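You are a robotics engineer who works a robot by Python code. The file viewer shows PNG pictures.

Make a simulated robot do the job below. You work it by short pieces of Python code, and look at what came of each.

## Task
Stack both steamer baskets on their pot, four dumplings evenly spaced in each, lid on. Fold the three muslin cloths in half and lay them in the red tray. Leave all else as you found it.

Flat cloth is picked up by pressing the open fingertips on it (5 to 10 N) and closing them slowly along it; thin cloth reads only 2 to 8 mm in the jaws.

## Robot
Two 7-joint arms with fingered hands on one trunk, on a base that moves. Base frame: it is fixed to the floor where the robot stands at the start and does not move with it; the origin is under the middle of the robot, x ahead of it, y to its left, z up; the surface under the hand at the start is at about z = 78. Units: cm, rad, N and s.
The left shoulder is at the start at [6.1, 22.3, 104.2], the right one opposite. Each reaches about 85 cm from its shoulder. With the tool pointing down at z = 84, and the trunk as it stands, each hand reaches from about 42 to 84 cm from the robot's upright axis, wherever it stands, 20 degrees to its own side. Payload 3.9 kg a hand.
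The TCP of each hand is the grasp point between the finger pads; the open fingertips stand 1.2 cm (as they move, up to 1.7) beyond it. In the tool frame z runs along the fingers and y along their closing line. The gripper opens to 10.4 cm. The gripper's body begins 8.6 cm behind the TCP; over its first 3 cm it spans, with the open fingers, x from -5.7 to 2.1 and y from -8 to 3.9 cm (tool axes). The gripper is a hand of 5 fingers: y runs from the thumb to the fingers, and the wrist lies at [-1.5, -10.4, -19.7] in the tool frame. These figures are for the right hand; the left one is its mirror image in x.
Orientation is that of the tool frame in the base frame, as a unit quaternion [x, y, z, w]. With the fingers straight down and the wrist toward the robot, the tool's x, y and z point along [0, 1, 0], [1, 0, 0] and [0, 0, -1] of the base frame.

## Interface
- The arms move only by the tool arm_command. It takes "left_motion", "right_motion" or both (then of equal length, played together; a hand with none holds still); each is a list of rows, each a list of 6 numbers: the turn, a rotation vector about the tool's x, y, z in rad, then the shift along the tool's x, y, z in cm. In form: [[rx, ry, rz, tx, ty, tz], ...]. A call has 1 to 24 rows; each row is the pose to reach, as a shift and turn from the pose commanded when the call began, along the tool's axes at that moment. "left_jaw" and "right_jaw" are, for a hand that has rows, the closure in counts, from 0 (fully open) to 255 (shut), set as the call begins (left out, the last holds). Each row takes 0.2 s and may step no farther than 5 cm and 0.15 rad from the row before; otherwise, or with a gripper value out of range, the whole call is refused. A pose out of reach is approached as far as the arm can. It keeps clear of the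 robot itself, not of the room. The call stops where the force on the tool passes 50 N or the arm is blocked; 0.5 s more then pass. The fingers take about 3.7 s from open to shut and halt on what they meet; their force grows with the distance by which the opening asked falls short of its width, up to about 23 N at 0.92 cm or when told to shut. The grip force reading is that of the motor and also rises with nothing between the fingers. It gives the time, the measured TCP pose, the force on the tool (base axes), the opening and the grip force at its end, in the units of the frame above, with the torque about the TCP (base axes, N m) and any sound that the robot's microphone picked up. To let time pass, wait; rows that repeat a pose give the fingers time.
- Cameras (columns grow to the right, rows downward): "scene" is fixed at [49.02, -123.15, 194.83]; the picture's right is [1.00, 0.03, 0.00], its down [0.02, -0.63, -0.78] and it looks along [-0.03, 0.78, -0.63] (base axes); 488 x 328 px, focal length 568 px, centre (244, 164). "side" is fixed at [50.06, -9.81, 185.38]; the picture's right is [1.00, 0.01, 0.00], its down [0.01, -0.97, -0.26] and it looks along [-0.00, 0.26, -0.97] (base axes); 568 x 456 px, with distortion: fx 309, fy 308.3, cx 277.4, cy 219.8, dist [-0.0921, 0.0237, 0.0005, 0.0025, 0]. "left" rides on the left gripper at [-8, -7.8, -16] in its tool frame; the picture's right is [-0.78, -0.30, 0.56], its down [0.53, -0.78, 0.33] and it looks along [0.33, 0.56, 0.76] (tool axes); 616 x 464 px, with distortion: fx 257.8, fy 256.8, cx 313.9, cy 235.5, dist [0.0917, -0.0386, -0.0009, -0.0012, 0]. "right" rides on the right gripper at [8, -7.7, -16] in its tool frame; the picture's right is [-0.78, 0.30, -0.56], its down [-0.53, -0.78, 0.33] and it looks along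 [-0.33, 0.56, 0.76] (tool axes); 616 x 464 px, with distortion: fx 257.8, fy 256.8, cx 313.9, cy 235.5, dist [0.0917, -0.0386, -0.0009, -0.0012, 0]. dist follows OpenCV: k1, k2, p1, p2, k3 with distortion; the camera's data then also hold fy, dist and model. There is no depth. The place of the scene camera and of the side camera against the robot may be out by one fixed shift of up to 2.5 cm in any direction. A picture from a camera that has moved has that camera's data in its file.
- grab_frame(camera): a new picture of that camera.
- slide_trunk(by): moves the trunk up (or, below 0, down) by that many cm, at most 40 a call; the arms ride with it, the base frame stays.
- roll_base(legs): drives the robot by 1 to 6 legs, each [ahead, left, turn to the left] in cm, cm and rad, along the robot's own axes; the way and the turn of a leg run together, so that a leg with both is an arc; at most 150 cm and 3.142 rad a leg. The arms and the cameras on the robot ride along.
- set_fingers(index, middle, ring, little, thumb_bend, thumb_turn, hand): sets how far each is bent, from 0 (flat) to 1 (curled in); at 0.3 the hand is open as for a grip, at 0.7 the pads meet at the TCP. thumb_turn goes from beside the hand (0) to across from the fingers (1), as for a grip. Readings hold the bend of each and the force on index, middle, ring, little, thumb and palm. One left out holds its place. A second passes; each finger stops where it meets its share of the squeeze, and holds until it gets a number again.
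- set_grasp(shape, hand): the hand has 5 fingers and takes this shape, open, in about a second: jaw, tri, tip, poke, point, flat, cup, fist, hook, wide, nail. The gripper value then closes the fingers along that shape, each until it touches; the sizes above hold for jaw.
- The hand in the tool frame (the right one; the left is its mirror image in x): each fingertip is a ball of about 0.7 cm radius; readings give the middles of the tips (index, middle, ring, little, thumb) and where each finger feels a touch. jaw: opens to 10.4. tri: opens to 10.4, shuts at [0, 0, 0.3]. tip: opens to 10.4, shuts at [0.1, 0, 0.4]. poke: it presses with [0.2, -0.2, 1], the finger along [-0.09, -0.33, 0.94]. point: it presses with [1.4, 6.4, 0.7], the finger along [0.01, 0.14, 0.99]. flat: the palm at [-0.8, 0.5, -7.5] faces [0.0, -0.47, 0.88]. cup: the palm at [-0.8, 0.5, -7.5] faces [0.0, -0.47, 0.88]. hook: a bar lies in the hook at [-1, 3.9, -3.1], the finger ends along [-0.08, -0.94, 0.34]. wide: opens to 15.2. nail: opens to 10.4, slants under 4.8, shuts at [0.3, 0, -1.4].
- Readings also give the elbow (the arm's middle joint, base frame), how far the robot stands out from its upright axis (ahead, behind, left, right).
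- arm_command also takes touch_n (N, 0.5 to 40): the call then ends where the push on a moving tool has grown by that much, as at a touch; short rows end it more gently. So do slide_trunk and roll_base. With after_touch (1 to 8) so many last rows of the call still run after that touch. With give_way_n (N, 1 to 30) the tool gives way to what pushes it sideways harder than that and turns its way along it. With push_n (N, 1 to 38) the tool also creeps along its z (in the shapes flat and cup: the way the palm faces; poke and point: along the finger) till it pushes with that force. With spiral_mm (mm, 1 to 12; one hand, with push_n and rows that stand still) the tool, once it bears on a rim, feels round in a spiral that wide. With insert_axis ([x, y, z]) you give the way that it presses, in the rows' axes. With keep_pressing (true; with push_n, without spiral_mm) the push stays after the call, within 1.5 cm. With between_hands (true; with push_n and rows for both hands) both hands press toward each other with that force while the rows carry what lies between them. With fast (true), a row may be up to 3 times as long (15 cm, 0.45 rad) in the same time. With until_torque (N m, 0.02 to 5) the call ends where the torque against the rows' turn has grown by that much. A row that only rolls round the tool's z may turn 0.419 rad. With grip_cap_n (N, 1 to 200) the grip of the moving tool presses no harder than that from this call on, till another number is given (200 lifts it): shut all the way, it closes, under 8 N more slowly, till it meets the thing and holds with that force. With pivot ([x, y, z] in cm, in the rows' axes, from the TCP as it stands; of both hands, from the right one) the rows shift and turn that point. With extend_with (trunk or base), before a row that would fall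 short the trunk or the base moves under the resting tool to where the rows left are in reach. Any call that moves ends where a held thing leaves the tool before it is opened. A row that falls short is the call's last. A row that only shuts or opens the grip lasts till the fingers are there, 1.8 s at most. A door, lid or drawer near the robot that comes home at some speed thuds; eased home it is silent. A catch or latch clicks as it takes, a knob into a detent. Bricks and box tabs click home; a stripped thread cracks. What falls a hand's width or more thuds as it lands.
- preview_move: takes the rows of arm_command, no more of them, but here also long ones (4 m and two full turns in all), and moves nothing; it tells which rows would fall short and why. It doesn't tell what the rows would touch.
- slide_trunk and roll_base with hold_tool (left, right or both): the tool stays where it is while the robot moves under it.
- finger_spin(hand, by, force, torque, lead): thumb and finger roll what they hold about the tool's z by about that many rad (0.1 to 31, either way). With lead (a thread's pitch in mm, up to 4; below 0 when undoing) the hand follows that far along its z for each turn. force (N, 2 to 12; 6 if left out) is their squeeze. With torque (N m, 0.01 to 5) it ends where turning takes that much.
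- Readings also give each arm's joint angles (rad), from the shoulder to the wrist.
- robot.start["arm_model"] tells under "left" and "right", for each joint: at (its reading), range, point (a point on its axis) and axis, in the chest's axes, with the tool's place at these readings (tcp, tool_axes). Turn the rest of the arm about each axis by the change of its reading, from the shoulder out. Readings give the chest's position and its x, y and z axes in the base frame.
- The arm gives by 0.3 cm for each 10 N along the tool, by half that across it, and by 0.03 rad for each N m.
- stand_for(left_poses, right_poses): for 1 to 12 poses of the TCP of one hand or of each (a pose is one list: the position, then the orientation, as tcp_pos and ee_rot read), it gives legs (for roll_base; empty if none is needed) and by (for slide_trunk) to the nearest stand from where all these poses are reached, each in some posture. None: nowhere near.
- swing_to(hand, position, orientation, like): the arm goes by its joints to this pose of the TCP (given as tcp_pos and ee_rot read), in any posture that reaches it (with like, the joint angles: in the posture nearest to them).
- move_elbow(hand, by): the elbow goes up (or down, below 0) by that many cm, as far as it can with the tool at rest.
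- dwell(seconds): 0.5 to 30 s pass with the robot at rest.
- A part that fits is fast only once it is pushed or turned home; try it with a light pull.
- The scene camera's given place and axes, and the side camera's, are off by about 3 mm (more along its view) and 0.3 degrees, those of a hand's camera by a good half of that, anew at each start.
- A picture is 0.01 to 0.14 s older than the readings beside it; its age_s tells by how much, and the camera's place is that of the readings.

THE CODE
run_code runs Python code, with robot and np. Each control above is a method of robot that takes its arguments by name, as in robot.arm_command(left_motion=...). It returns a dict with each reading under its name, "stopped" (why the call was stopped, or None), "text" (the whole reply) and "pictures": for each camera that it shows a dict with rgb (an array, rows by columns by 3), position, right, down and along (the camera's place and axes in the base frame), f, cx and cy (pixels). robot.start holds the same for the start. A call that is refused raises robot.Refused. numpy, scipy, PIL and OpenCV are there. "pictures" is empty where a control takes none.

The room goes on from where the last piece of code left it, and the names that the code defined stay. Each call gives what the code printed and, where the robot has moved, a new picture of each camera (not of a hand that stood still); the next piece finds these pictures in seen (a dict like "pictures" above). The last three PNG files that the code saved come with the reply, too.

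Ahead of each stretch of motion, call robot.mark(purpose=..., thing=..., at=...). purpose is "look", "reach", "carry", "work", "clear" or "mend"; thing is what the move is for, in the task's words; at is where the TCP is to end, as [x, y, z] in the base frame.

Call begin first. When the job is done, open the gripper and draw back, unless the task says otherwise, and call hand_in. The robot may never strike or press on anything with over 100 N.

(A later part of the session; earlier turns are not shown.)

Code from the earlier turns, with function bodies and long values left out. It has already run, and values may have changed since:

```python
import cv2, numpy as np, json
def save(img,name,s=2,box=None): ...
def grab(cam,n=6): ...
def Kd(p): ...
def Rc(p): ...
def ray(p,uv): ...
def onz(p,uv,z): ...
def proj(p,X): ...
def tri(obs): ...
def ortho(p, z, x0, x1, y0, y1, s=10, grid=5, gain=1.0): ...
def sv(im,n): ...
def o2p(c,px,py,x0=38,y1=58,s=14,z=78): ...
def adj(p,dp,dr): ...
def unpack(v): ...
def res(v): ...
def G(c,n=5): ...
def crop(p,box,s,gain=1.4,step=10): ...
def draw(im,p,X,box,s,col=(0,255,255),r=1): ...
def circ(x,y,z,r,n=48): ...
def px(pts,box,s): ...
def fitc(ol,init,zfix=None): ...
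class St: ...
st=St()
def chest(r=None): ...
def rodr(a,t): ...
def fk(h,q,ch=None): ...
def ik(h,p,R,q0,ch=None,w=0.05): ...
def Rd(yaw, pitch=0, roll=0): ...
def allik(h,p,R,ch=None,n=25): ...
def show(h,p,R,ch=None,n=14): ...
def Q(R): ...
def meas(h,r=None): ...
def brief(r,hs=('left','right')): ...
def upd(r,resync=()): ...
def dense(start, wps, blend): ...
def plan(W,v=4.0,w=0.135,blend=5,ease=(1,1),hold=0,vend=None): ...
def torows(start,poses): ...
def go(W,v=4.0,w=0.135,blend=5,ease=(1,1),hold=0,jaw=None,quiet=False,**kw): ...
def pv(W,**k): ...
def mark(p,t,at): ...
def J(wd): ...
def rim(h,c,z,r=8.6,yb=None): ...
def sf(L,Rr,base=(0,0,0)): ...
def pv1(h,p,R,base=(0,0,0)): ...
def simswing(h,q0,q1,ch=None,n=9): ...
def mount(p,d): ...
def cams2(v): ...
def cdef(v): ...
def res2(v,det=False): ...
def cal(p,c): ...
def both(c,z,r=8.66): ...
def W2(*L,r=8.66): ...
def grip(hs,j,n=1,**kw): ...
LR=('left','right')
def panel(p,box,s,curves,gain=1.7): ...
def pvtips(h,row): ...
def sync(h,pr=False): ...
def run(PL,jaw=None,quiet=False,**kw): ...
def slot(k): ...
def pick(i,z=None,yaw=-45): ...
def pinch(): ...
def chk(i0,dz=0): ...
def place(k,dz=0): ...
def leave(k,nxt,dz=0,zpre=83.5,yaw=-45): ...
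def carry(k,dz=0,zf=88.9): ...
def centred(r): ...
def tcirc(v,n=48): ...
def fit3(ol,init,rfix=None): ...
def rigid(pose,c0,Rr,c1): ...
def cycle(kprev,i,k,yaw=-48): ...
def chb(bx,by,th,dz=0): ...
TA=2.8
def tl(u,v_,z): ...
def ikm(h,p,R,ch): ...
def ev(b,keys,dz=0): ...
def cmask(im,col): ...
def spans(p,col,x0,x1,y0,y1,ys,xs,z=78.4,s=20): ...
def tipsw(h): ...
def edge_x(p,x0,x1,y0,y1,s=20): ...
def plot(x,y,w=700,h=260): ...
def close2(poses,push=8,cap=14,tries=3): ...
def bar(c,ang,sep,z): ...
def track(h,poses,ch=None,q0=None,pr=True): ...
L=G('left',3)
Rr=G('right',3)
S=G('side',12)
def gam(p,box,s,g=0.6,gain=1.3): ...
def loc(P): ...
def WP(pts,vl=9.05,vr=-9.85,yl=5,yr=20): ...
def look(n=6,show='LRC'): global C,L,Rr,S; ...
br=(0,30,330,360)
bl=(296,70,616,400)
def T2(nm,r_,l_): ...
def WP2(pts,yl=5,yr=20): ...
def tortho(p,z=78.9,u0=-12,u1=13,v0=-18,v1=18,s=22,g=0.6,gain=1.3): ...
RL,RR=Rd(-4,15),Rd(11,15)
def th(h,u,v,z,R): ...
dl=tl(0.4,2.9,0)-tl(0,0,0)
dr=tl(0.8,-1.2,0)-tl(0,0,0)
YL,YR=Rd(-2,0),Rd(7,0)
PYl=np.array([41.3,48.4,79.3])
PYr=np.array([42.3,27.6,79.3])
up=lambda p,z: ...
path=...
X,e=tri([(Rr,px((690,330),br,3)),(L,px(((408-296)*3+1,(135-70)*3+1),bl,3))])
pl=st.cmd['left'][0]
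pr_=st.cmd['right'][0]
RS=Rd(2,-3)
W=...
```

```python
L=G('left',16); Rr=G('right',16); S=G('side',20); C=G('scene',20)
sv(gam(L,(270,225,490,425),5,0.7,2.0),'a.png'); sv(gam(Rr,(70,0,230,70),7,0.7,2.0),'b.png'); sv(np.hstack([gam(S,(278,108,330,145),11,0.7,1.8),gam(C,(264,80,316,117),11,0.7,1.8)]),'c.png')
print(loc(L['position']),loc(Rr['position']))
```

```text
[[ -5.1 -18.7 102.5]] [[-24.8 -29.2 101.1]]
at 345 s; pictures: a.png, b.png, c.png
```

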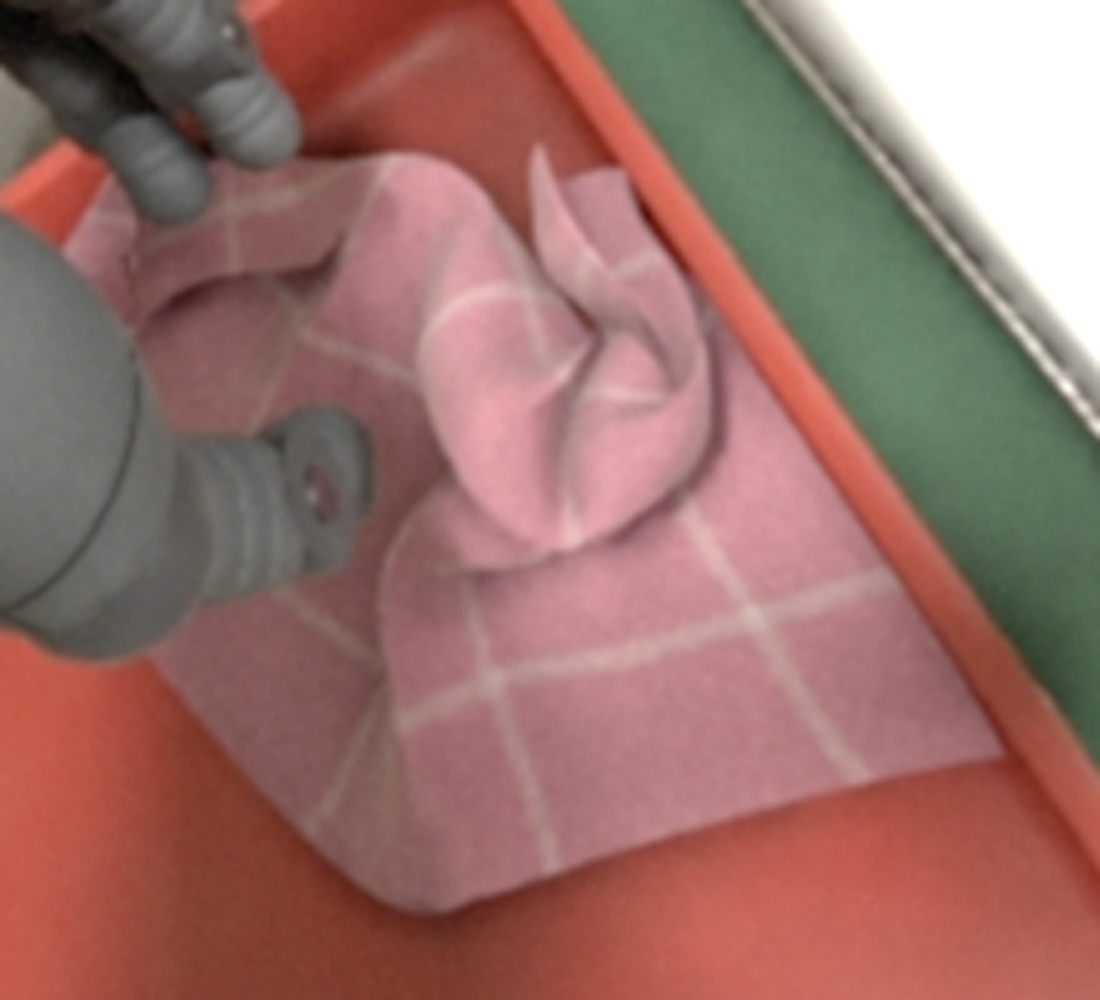

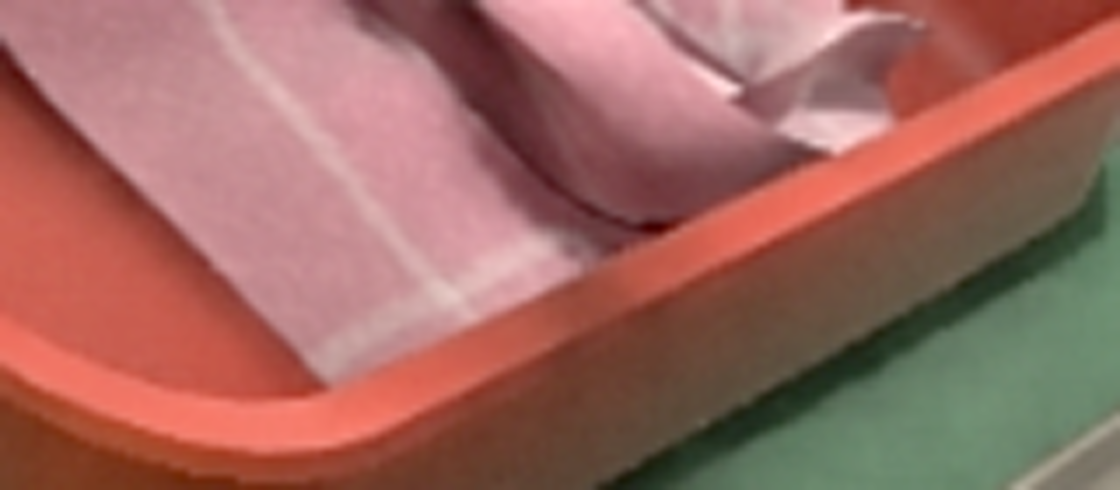

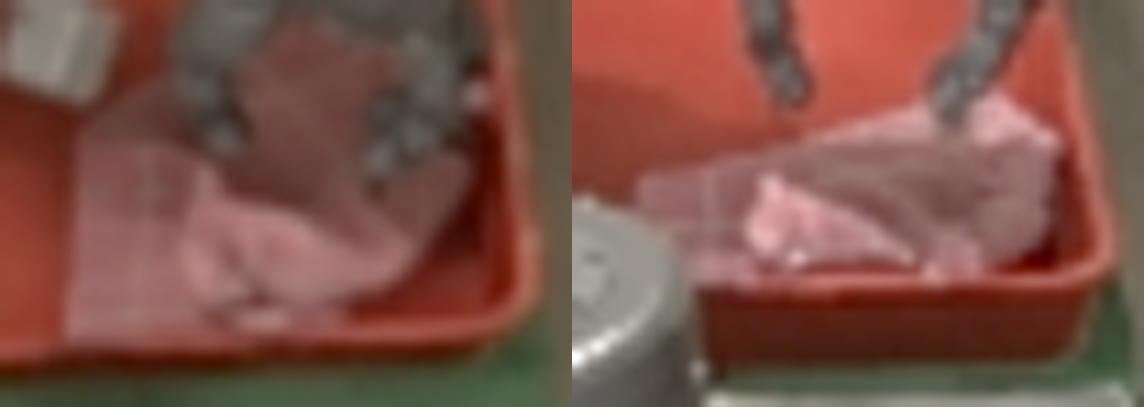

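```python
mark('mend','pink muslin cloth',tl(4.5,3,87))
r=go({'left':[(tl(4.5,3,87.5),Rd(0,5))]},v=3,hold=1)
L=G('left',16); Rr=G('right',16); S=G('side',20); C=G('scene',20)
bL=(300,150,560,400); bS=(278,95,330,145); bC=(264,70,316,120)
sv(gam(L,bL,4,0.7,2.0),'a.png'); sv(np.hstack([tortho(L,79,-10,13,-18,8,30,0.7,1.8),tortho(S,79,-10,13,-18,8,30,0.7,1.8)]),'b.png'); sv(np.hstack([gam(S,bS,11,0.7,1.8),gam(C,bC,11,0.7,1.8)]),'c.png')
```

```text
t 347.9 stopped None []
  left [61.3, 68.06, 87.46] F [-0.2, 0.5, -0.2] T [-0.09, -0.04, -0.06] w 3.56 g 0.0 ff [0.0, 0.0, 0.0, 0.0, 0.0, 0.0] 
    q [1.902, 0.503, -1.801, 1.011, 1.716, -0.777, 0.077] el [18.7, 69.1, 108.0]
at 348 s; pictures: scene, left, side, a.png, b.png, c.png
```

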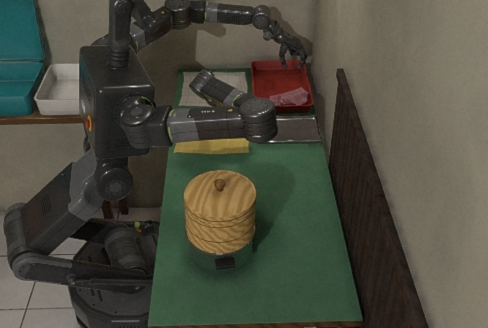

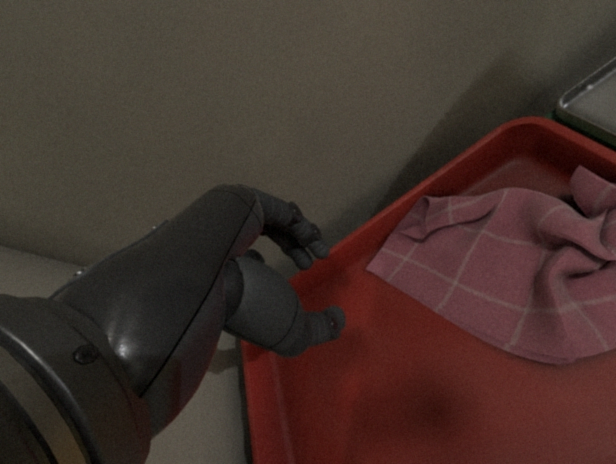

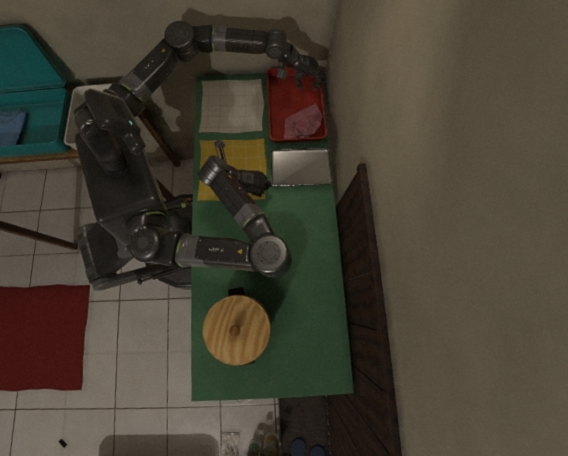

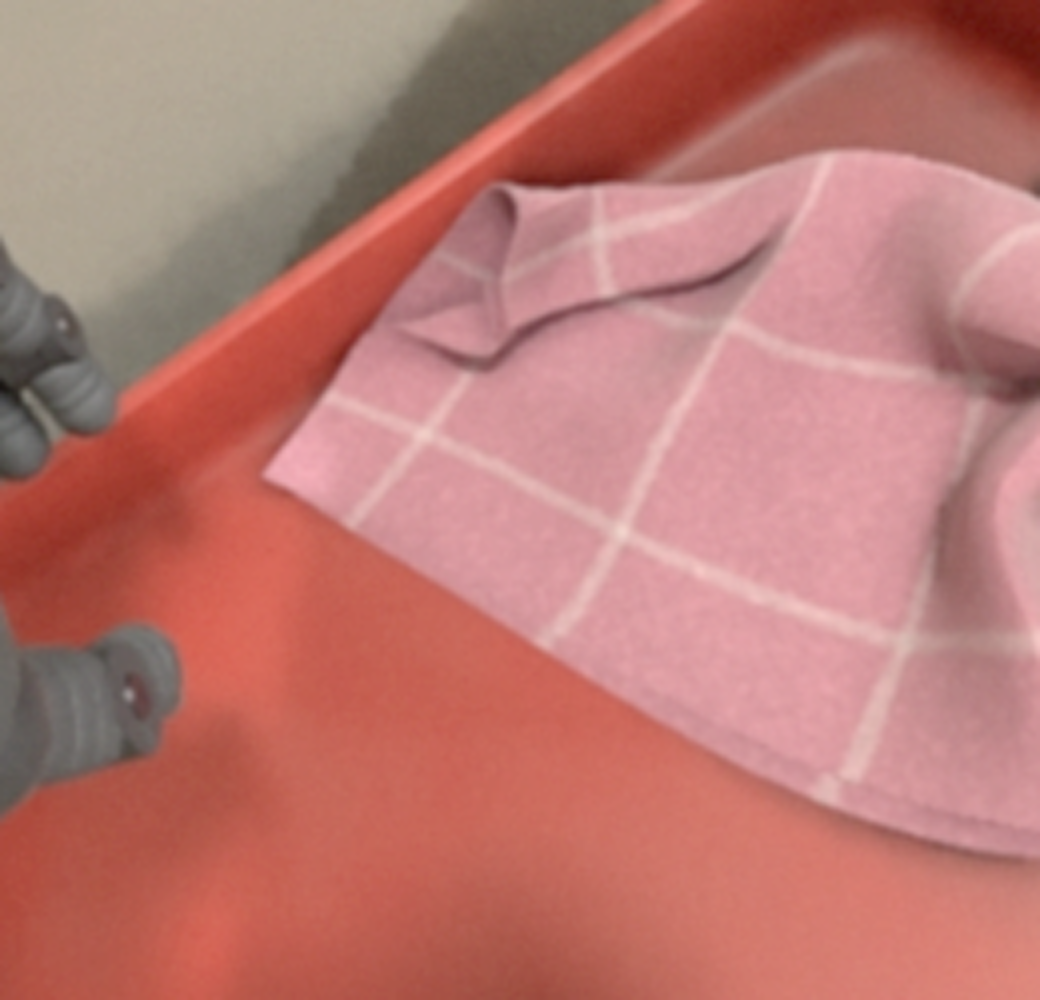

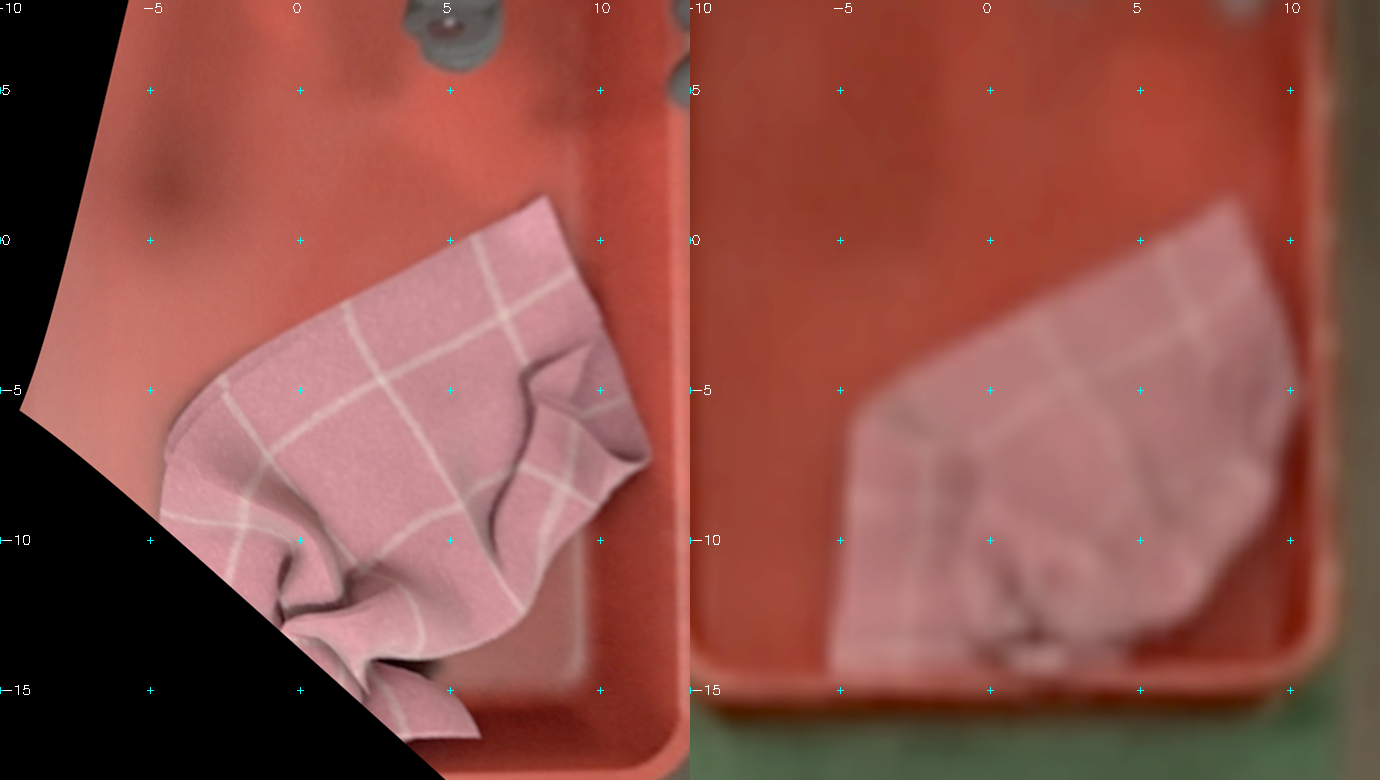

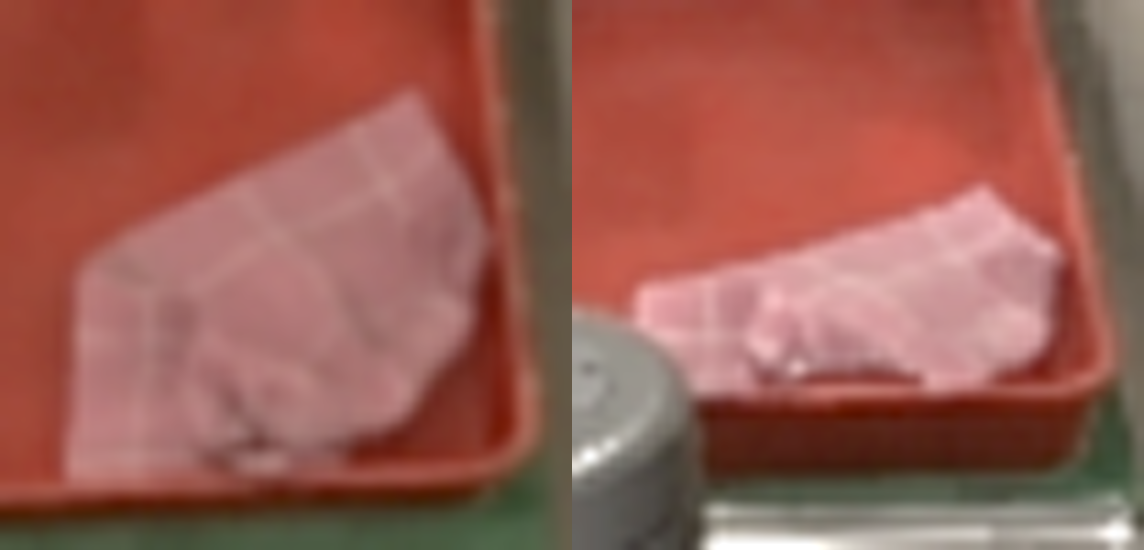

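```python
def sw(t):
    # pose of the left hand for swing fraction t
    ang=-62*(1-t); H=np.array([-4.3,-6.6])+t*np.array([-0.2,2.4]); rad=8.85+0.85*t
    a=np.radians(ang); eu=np.array([np.cos(a),np.sin(a)]); ev=np.array([-np.sin(a),np.cos(a)])
    P=H+ev*rad+eu*(-0.3+1.3*t); R=Rd(ang+TA,0)
    return P,R
for t in (0,.33,.66,1): print(sw(t)[0])
P,R0_=sw(0)
W={'left':[th('left',P[0],P[1],83,R0_),th('left',P[0],P[1],79.8,R0_)]}
track('left',W['left']+[th('left',*sw(t)[0],79.5,sw(t)[1]) for t in (.33,.66,1)]); pv(W)
mark('mend','pink muslin cloth',W['left'][-1][0])
r=go(W,v=[2.5,1.3],blend=1.5)
r=grip(['left'],None,4,push_n=5)
print(loc(tipsw('left')))
def lookL(z=79):
    global L,S,C
    L=G('left',8); S=G('side',12); C=G('scene',12)
    sv(np.hstack([tortho(L,z,-11,12,-18,17,25,0.7,1.8),tortho(S,z,-11,12,-18,17,25,0.7,1.8)]),'b.png')
lookL()
```

```text
[ 3.37 -2.18]
[1.79 0.94]
[-0.53  3.56]
[-3.5  5.5]
left [61.7 60.7 83.4] err 0.89 q [ 1.73  0.05 -1.44  0.13  2.08 -1.4  -1.43] pts [[28.2, 57.3, 103.5], [55.9, 69.6, 103.1]]
left [61.7 60.7 80.1] err 0.95 q [ 1.68  0.05 -1.43  0.13  2.07 -1.36 -1.47] pts [[28.1, 57.2, 101.9], [55.8, 69.5, 99.9]]
left [60.7 64.3 79.8] err 0.40 q [ 1.68  0.07 -1.45  0.05  2.06 -1.27 -1.24] pts [[27.9, 57.8, 101.9], [54.3, 72.5, 99.6]]
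left [58.7 67.7 79.8] err 2.06 q [ 1.69  0.11 -1.5   0.05  2.02 -1.2  -0.94] pts [[27.3, 59.0, 102.0], [53.0, 74.8, 99.9]]
left [55.7 70.4 79.8] err 3.94 q [ 1.7   0.13 -1.61  0.05  1.95 -1.16 -0.57] pts [[26.9, 59.7, 102.2], [52.3, 76.2, 100.6]]
10 rows; left hand would fall short: row 7, 8, 9, 10 (row 7: the arm is stretched; short by 0.6 cm and 0.087 rad; the last pose is in reach with the trunk moved by -5.0 cm; with extend_with the robot looks for a place from which the rows are in reach)
left fingertips at the last pose, as now bent (base frame): [[62.2, 58.1, 79.7], [63.8, 59.0, 79.7], [63.5, 62.6, 85.6], [64.4, 63.4, 86.3], [60.4, 62.9, 79.8]]
  off target left [0.01 1.57 4.06]
t 349.9 stopped None []
  left [61.75, 62.26, 84.21] F [-0.1, 0.6, -0.2] T [-0.09, -0.01, -0.03] w 3.56 g 0.1 ff [0.0, 0.0, 0.0, 0.1, 0.1, 0.0] 
    q [1.74, 0.077, -1.395, 0.147, 2.018, -1.335, -1.253] el [27.5, 58.2, 104.0]
t 351.2 stopped None []
  left [61.72, 62.26, 83.43] F [-0.1, 0.7, -0.2] T [-0.13, -0.02, -0.04] w 3.56 g 0.0 ff [0.1, 0.1, 0.1, 0.0, 0.0, 0.0] 
    q [1.728, 0.07, -1.389, 0.129, 2.014, -1.33, -1.267] el [27.6, 58.0, 103.6]
[[ 5.6 -5.3 83.1]
 [ 7.1 -4.2 83.1]
 [ 3.  -0.9 83.1]]
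at 351 s; pictures: scene, left, side, b.png
```

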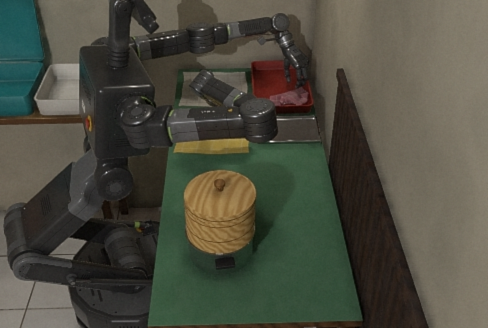

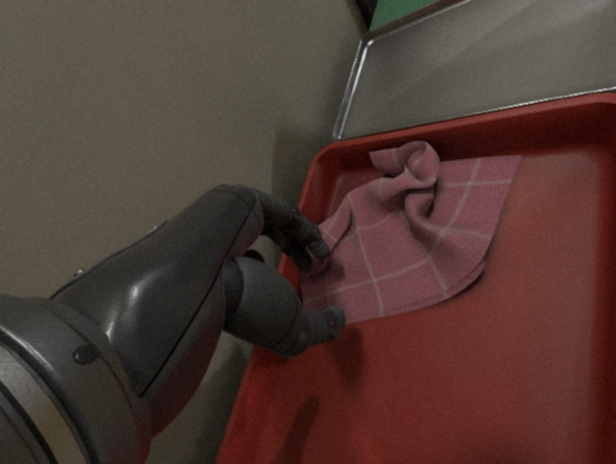

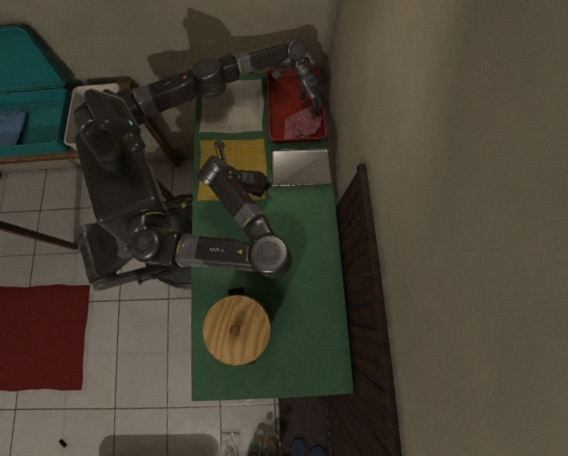

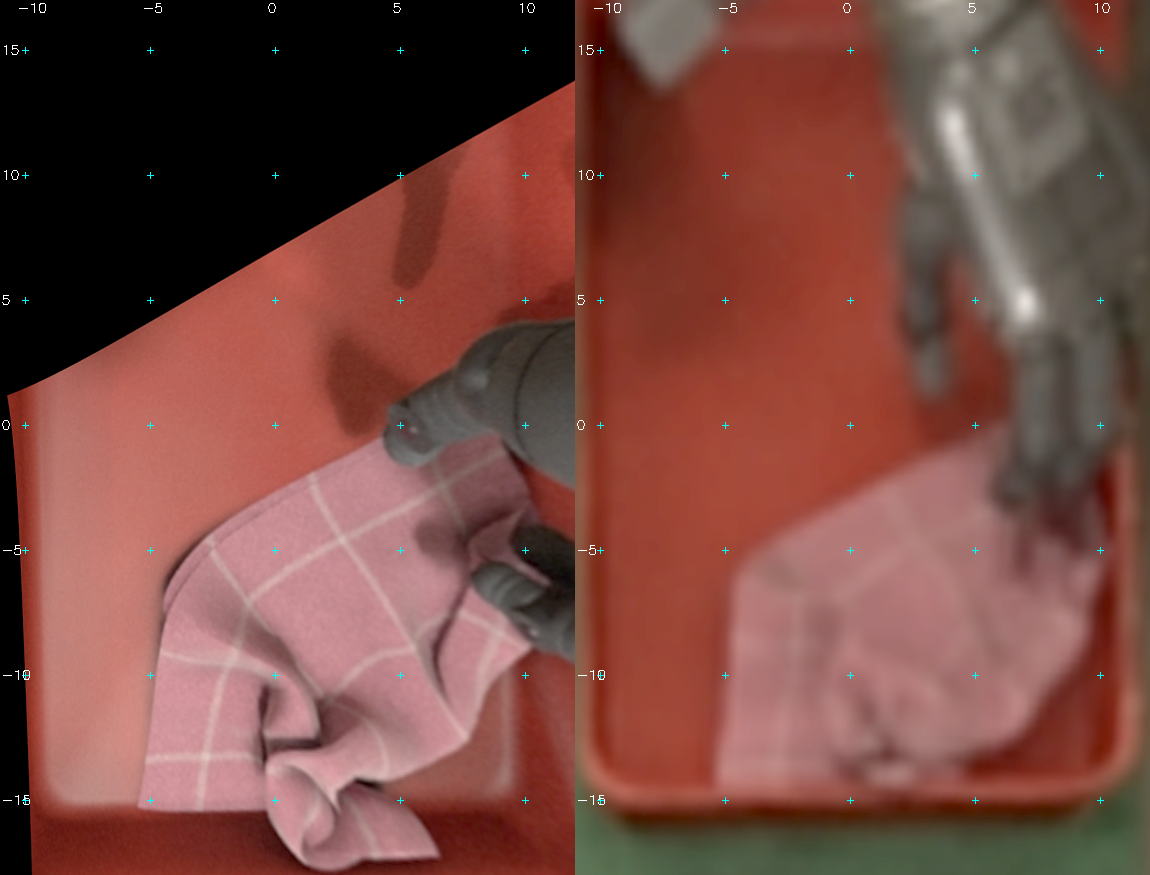

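```python
def sw(t,off=30):
    ang=-62*(1-t); H=np.array([-4.3,-6.6])+t*np.array([-0.2,2.2]); rad=7.1+0.8*t
    a=np.radians(ang); eu=np.array([np.cos(a),np.sin(a)]); ev=np.array([-np.sin(a),np.cos(a)])
    P=H+ev*rad+eu*(0.0+1.3*t); R=Rd(ang+TA+off,0)
    return P,R
for t in (0,.33,.66,1): print(sw(t)[0])
P,R0_=sw(0)
W={'left':[th('left',P[0],P[1],79.8,R0_)]}
W2={'left':W['left']+[th('left',*sw(t)[0],79.3,sw(t)[1]) for t in (0,.33,.66,1)]}
q0=np.array(st.r['left_joint angles']); q0[3]=0.6
track('left',W2['left'],q0=q0); pv(W2)
print(loc([W['left'][0][0]+R0_@np.array(t) for t in st.r['left_fingertips']]))
```

```text
[ 1.97 -3.27]
[ 0.84 -0.65]
[-0.89  1.66]
[-3.2  3.5]
left [61.3 60.5 80.1] err 0.00 q [ 1.66  0.35 -1.52  0.81  1.85 -0.97 -0.61] pts [[22.7, 65.5, 101.4], [52.9, 66.9, 99.9]]
left [61.3 60.5 79.6] err 0.00 q [ 1.65  0.35 -1.52  0.8   1.84 -0.96 -0.61] pts [[22.7, 65.5, 101.1], [52.9, 66.9, 99.4]]
left [60.3 64.  79.6] err 0.00 q [ 1.7   0.47 -1.63  1.01  1.62 -0.83 -0.06] pts [[20.1, 68.2, 102.4], [50.3, 67.0, 99.4]]
left [58.5 67.1 79.6] err 0.00 q [ 1.74  0.55 -1.71  1.17  1.31 -0.85  0.52] pts [[18.1, 69.9, 103.5], [47.9, 66.4, 99.4]]
left [55.7 69.7 79.6] err 0.00 q [ 1.77  0.6  -1.74  1.3   1.08 -1.01  1.03] pts [[16.7, 71.0, 104.1], [46.1, 65.3, 99.4]]
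12 rows; every row is in reach
left fingertips at the last pose, as now bent (base frame): [[58.3, 70.3, 79.3], [57.3, 71.8, 79.3], [53.7, 71.4, 85.2], [52.9, 72.3, 85.9], [53.5, 68.3, 79.4]]
[[ 5.8 -6.6 79.8]
 [ 6.9 -5.2 79.7]
 [ 4.9 -2.1 85.7]
 [ 5.3 -0.9 86.3]
 [ 2.  -3.2 79.8]]
at 351 s; pictures: scene, side
```

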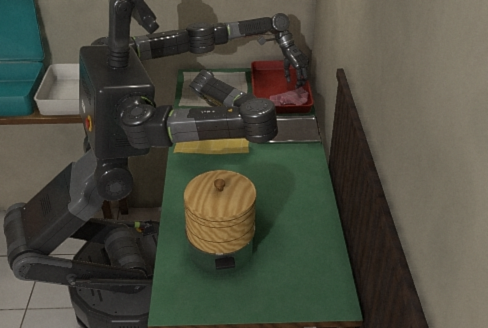

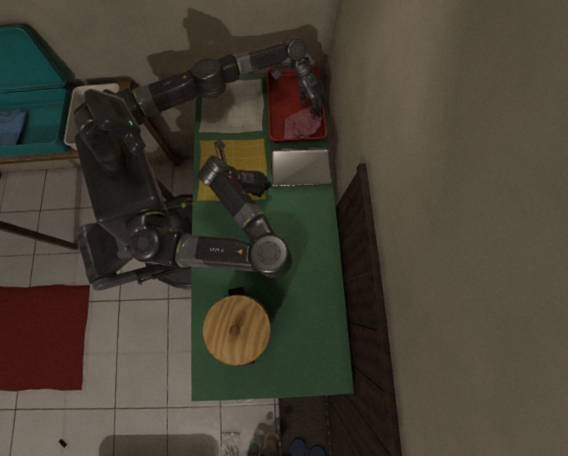

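```python
def swp(t,z):
    P,R=sw(t); return th('left',P[0]-0.3*(1-t),P[1]-0.1*(1-t),z,R)
mark('mend','pink muslin cloth',swp(1,79.4)[0])
r=go({'left':[swp(0,82.3),swp(0,79.8)]},v=[2,1.2],blend=1,quiet=True)
r=grip(['left'],None,4,push_n=5)
print(loc(tipsw('left')))
zc=tipsw('left')[2][2]+(st.cmd['left'][0][2]-meas('left')[0][2]); print(zc)
if 79.0<zc<79.7:
    r=go({'left':[swp(t,zc) for t in (0.11,0.22,0.33)]},v=0.9,w=0.08,blend=1,push_n=5)
    print(loc(tipsw('left')))
lookL()
```

```text
t 354.1 stopped None []
  left [61.04, 60.34, 79.58] F [-0.6, 0.5, 3.9] T [-0.03, 0.09, -0.02] w 3.59 g 0.1 ff [0.0, 0.0, 0.0, 0.1, 0.1, 0.0] 
    q [1.658, 0.363, -1.522, 0.84, 1.827, -0.955, -0.579] el [22.2, 65.9, 101.1]
[[ 5.5 -6.8 79.2]
 [ 6.6 -5.3 79.2]
 [ 1.7 -3.4 79.3]]
78.98744356030532
at 354 s; pictures: scene, left, side, b.png
```

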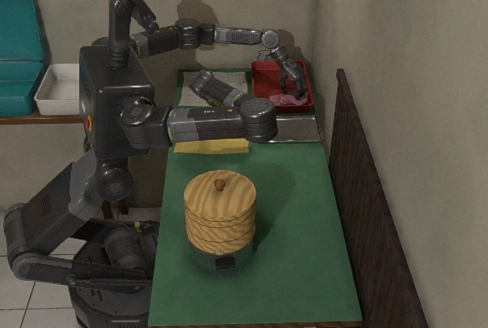

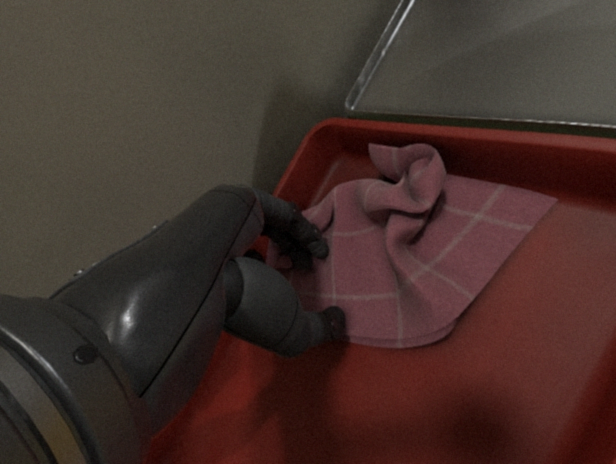

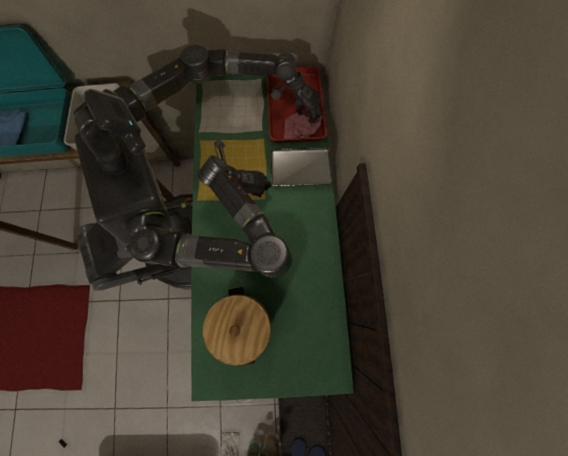

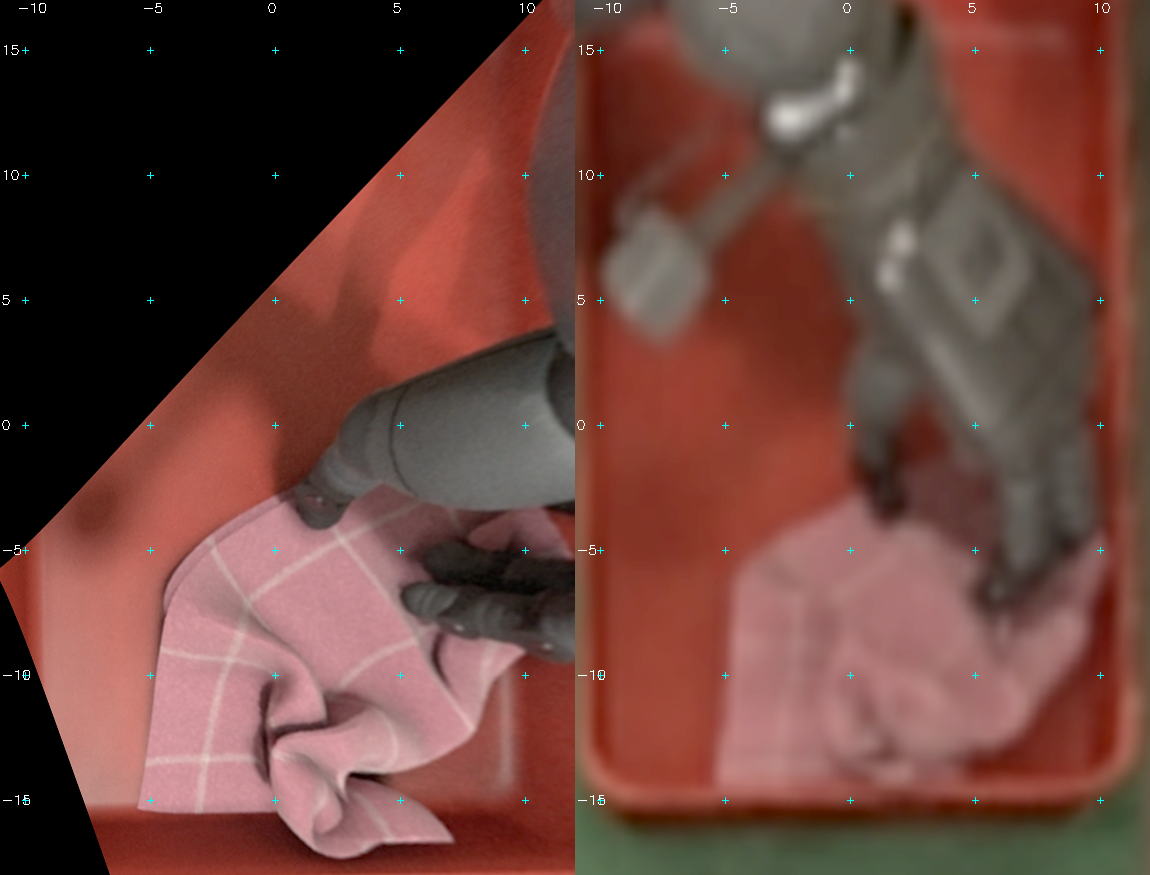

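```python
r=go({'left':[swp(t,79.05) for t in (0.11,0.22,0.33)]},v=0.9,w=0.08,blend=1,push_n=4)
print(loc(tipsw('left')))
lookL()
```

```text
t 355.8 stopped None []
  left [60.19, 63.81, 79.48] F [0.1, 0.5, 2.7] T [-0.12, -0.02, -0.05] w 3.43 g 3.6 ff [0.0, 0.0, 0.0, 0.0, 0.0, 0.0] 
    q [1.705, 0.471, -1.639, 1.025, 1.604, -0.824, -0.044] el [19.8, 68.4, 102.4]
[[ 5.2 -2.5 79.2]
 [ 5.6 -0.8 79.1]
 [ 1.2 -0.8 79.2]]
at 356 s; pictures: scene, left, side, b.png
```

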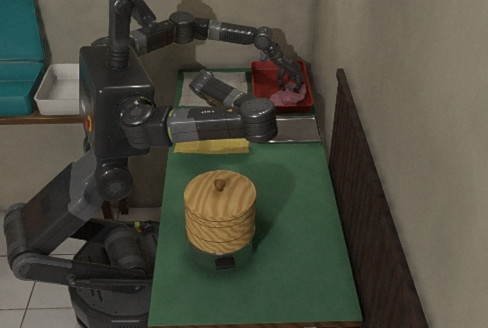

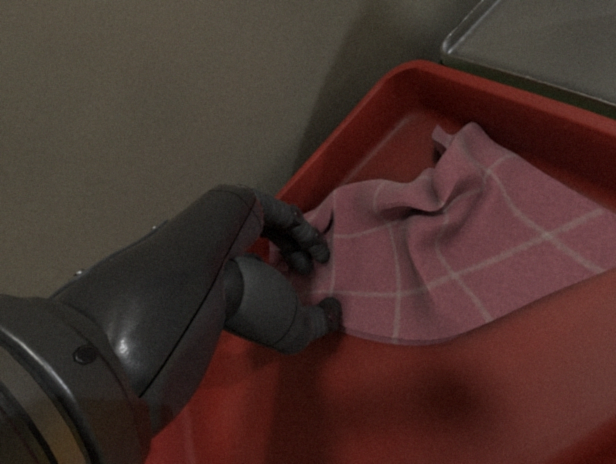

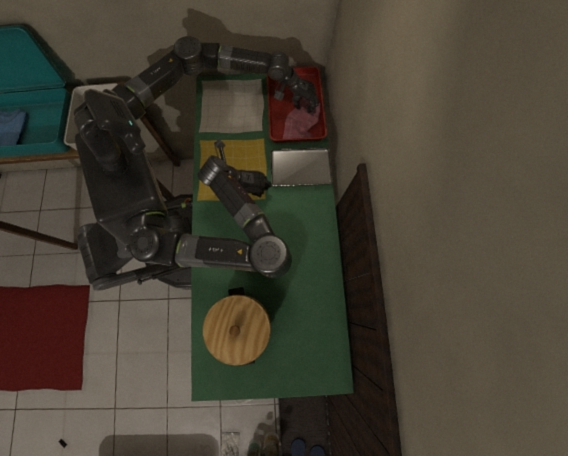

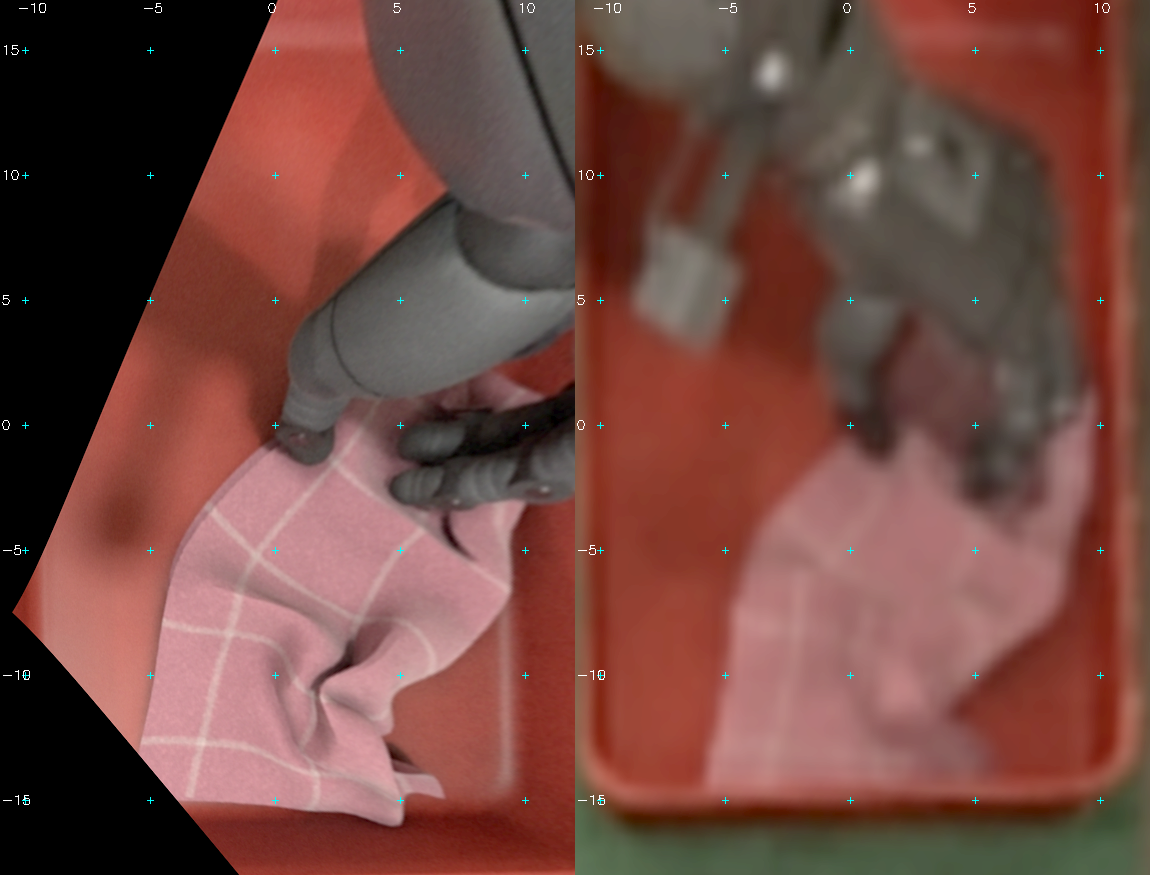

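```python
def swp2(t,z,du=0,dv=0):
    P,R=sw(t); return th('left',P[0]-0.3*(1-t)+du,P[1]-0.1*(1-t)+dv,z,R)
W={'left':[swp2(t,79.05,-0.4*(t-.33)/.67,1.0*(t-.33)/.67) for t in (0.45,0.6,0.75,0.88,1.0)]}
r=go(W,v=1.0,w=0.09,blend=1,push_n=4)
print(loc(tipsw('left')))
lookL()
```

```text
t 358.6 stopped None []
  left [55.29, 70.54, 79.56] F [0.4, 0.1, 4.3] T [-0.11, 0.03, -0.03] w 2.82 g 0.1 ff [0.0, 0.0, 0.1, 0.0, 0.0, 0.0] 
    q [1.785, 0.614, -1.778, 1.302, 1.093, -0.991, 1.03] el [16.0, 71.3, 104.5]
[[ 0.8  6.  79.2]
 [-0.   7.4 79.2]
 [-3.2  4.6 79.3]]
at 359 s; pictures: scene, left, side, b.png
```

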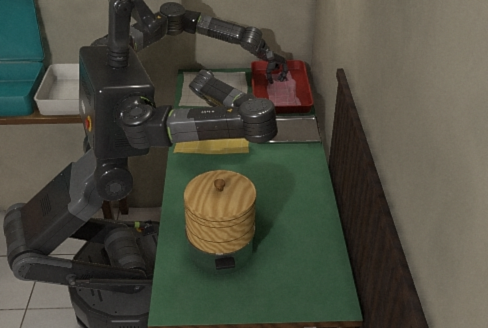

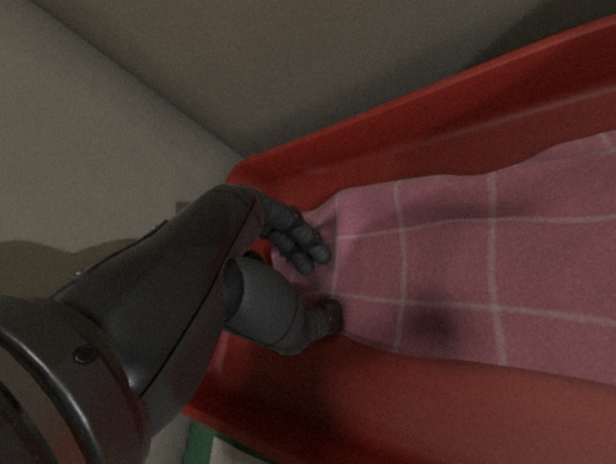

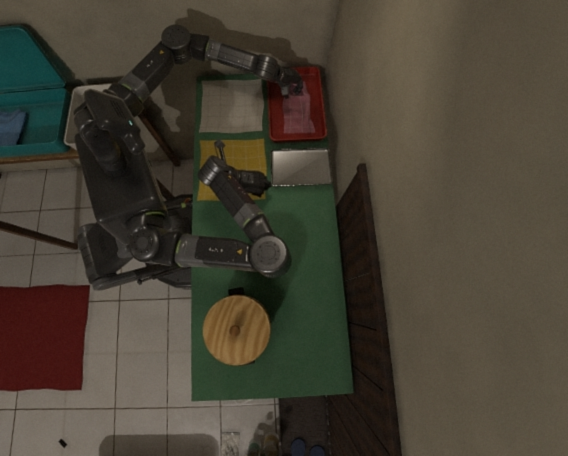

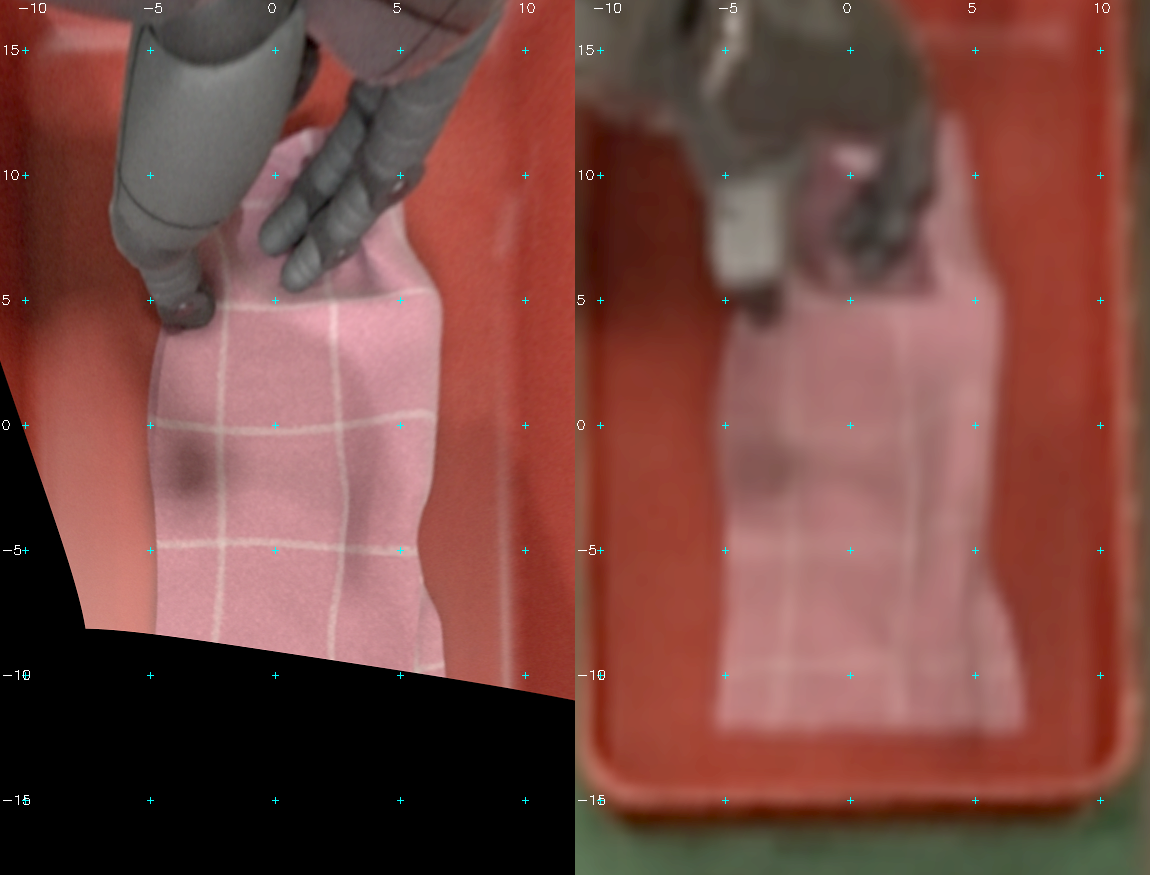

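```python
p,R=st.cmd['left']
mark('clear','pink muslin cloth',p+[-1.5,3,8])
r=go({'left':[(p+[0,0,3.5],R),(p+[-2.5,2,8],Rd(12,0))]},v=[1.5,2.5],blend=1.5,hold=1,jaw=J(3.6))
lookL()
sv(gam(L,(296,170,616,420),3.5,0.7,1.8),'a.png')
sv(np.hstack([gam(S,(272,75,330,145),10,0.7,1.8),gam(C,(256,52,314,122),10,0.7,1.8)]),'c.png')
```

```text
t 360.6 stopped None []
  left [52.75, 72.63, 87.39] F [-0.1, 0.4, 0.0] T [-0.06, -0.01, -0.04] w 3.63 g 0.0 ff [0.1, 0.0, 0.0, 0.0, 0.1, 0.1] 
    q [1.873, 0.759, -1.67, 1.323, 1.414, -0.969, 0.41] el [11.7, 73.6, 106.9]
at 361 s; pictures: scene, left, side, b.png, a.png, c.png
```

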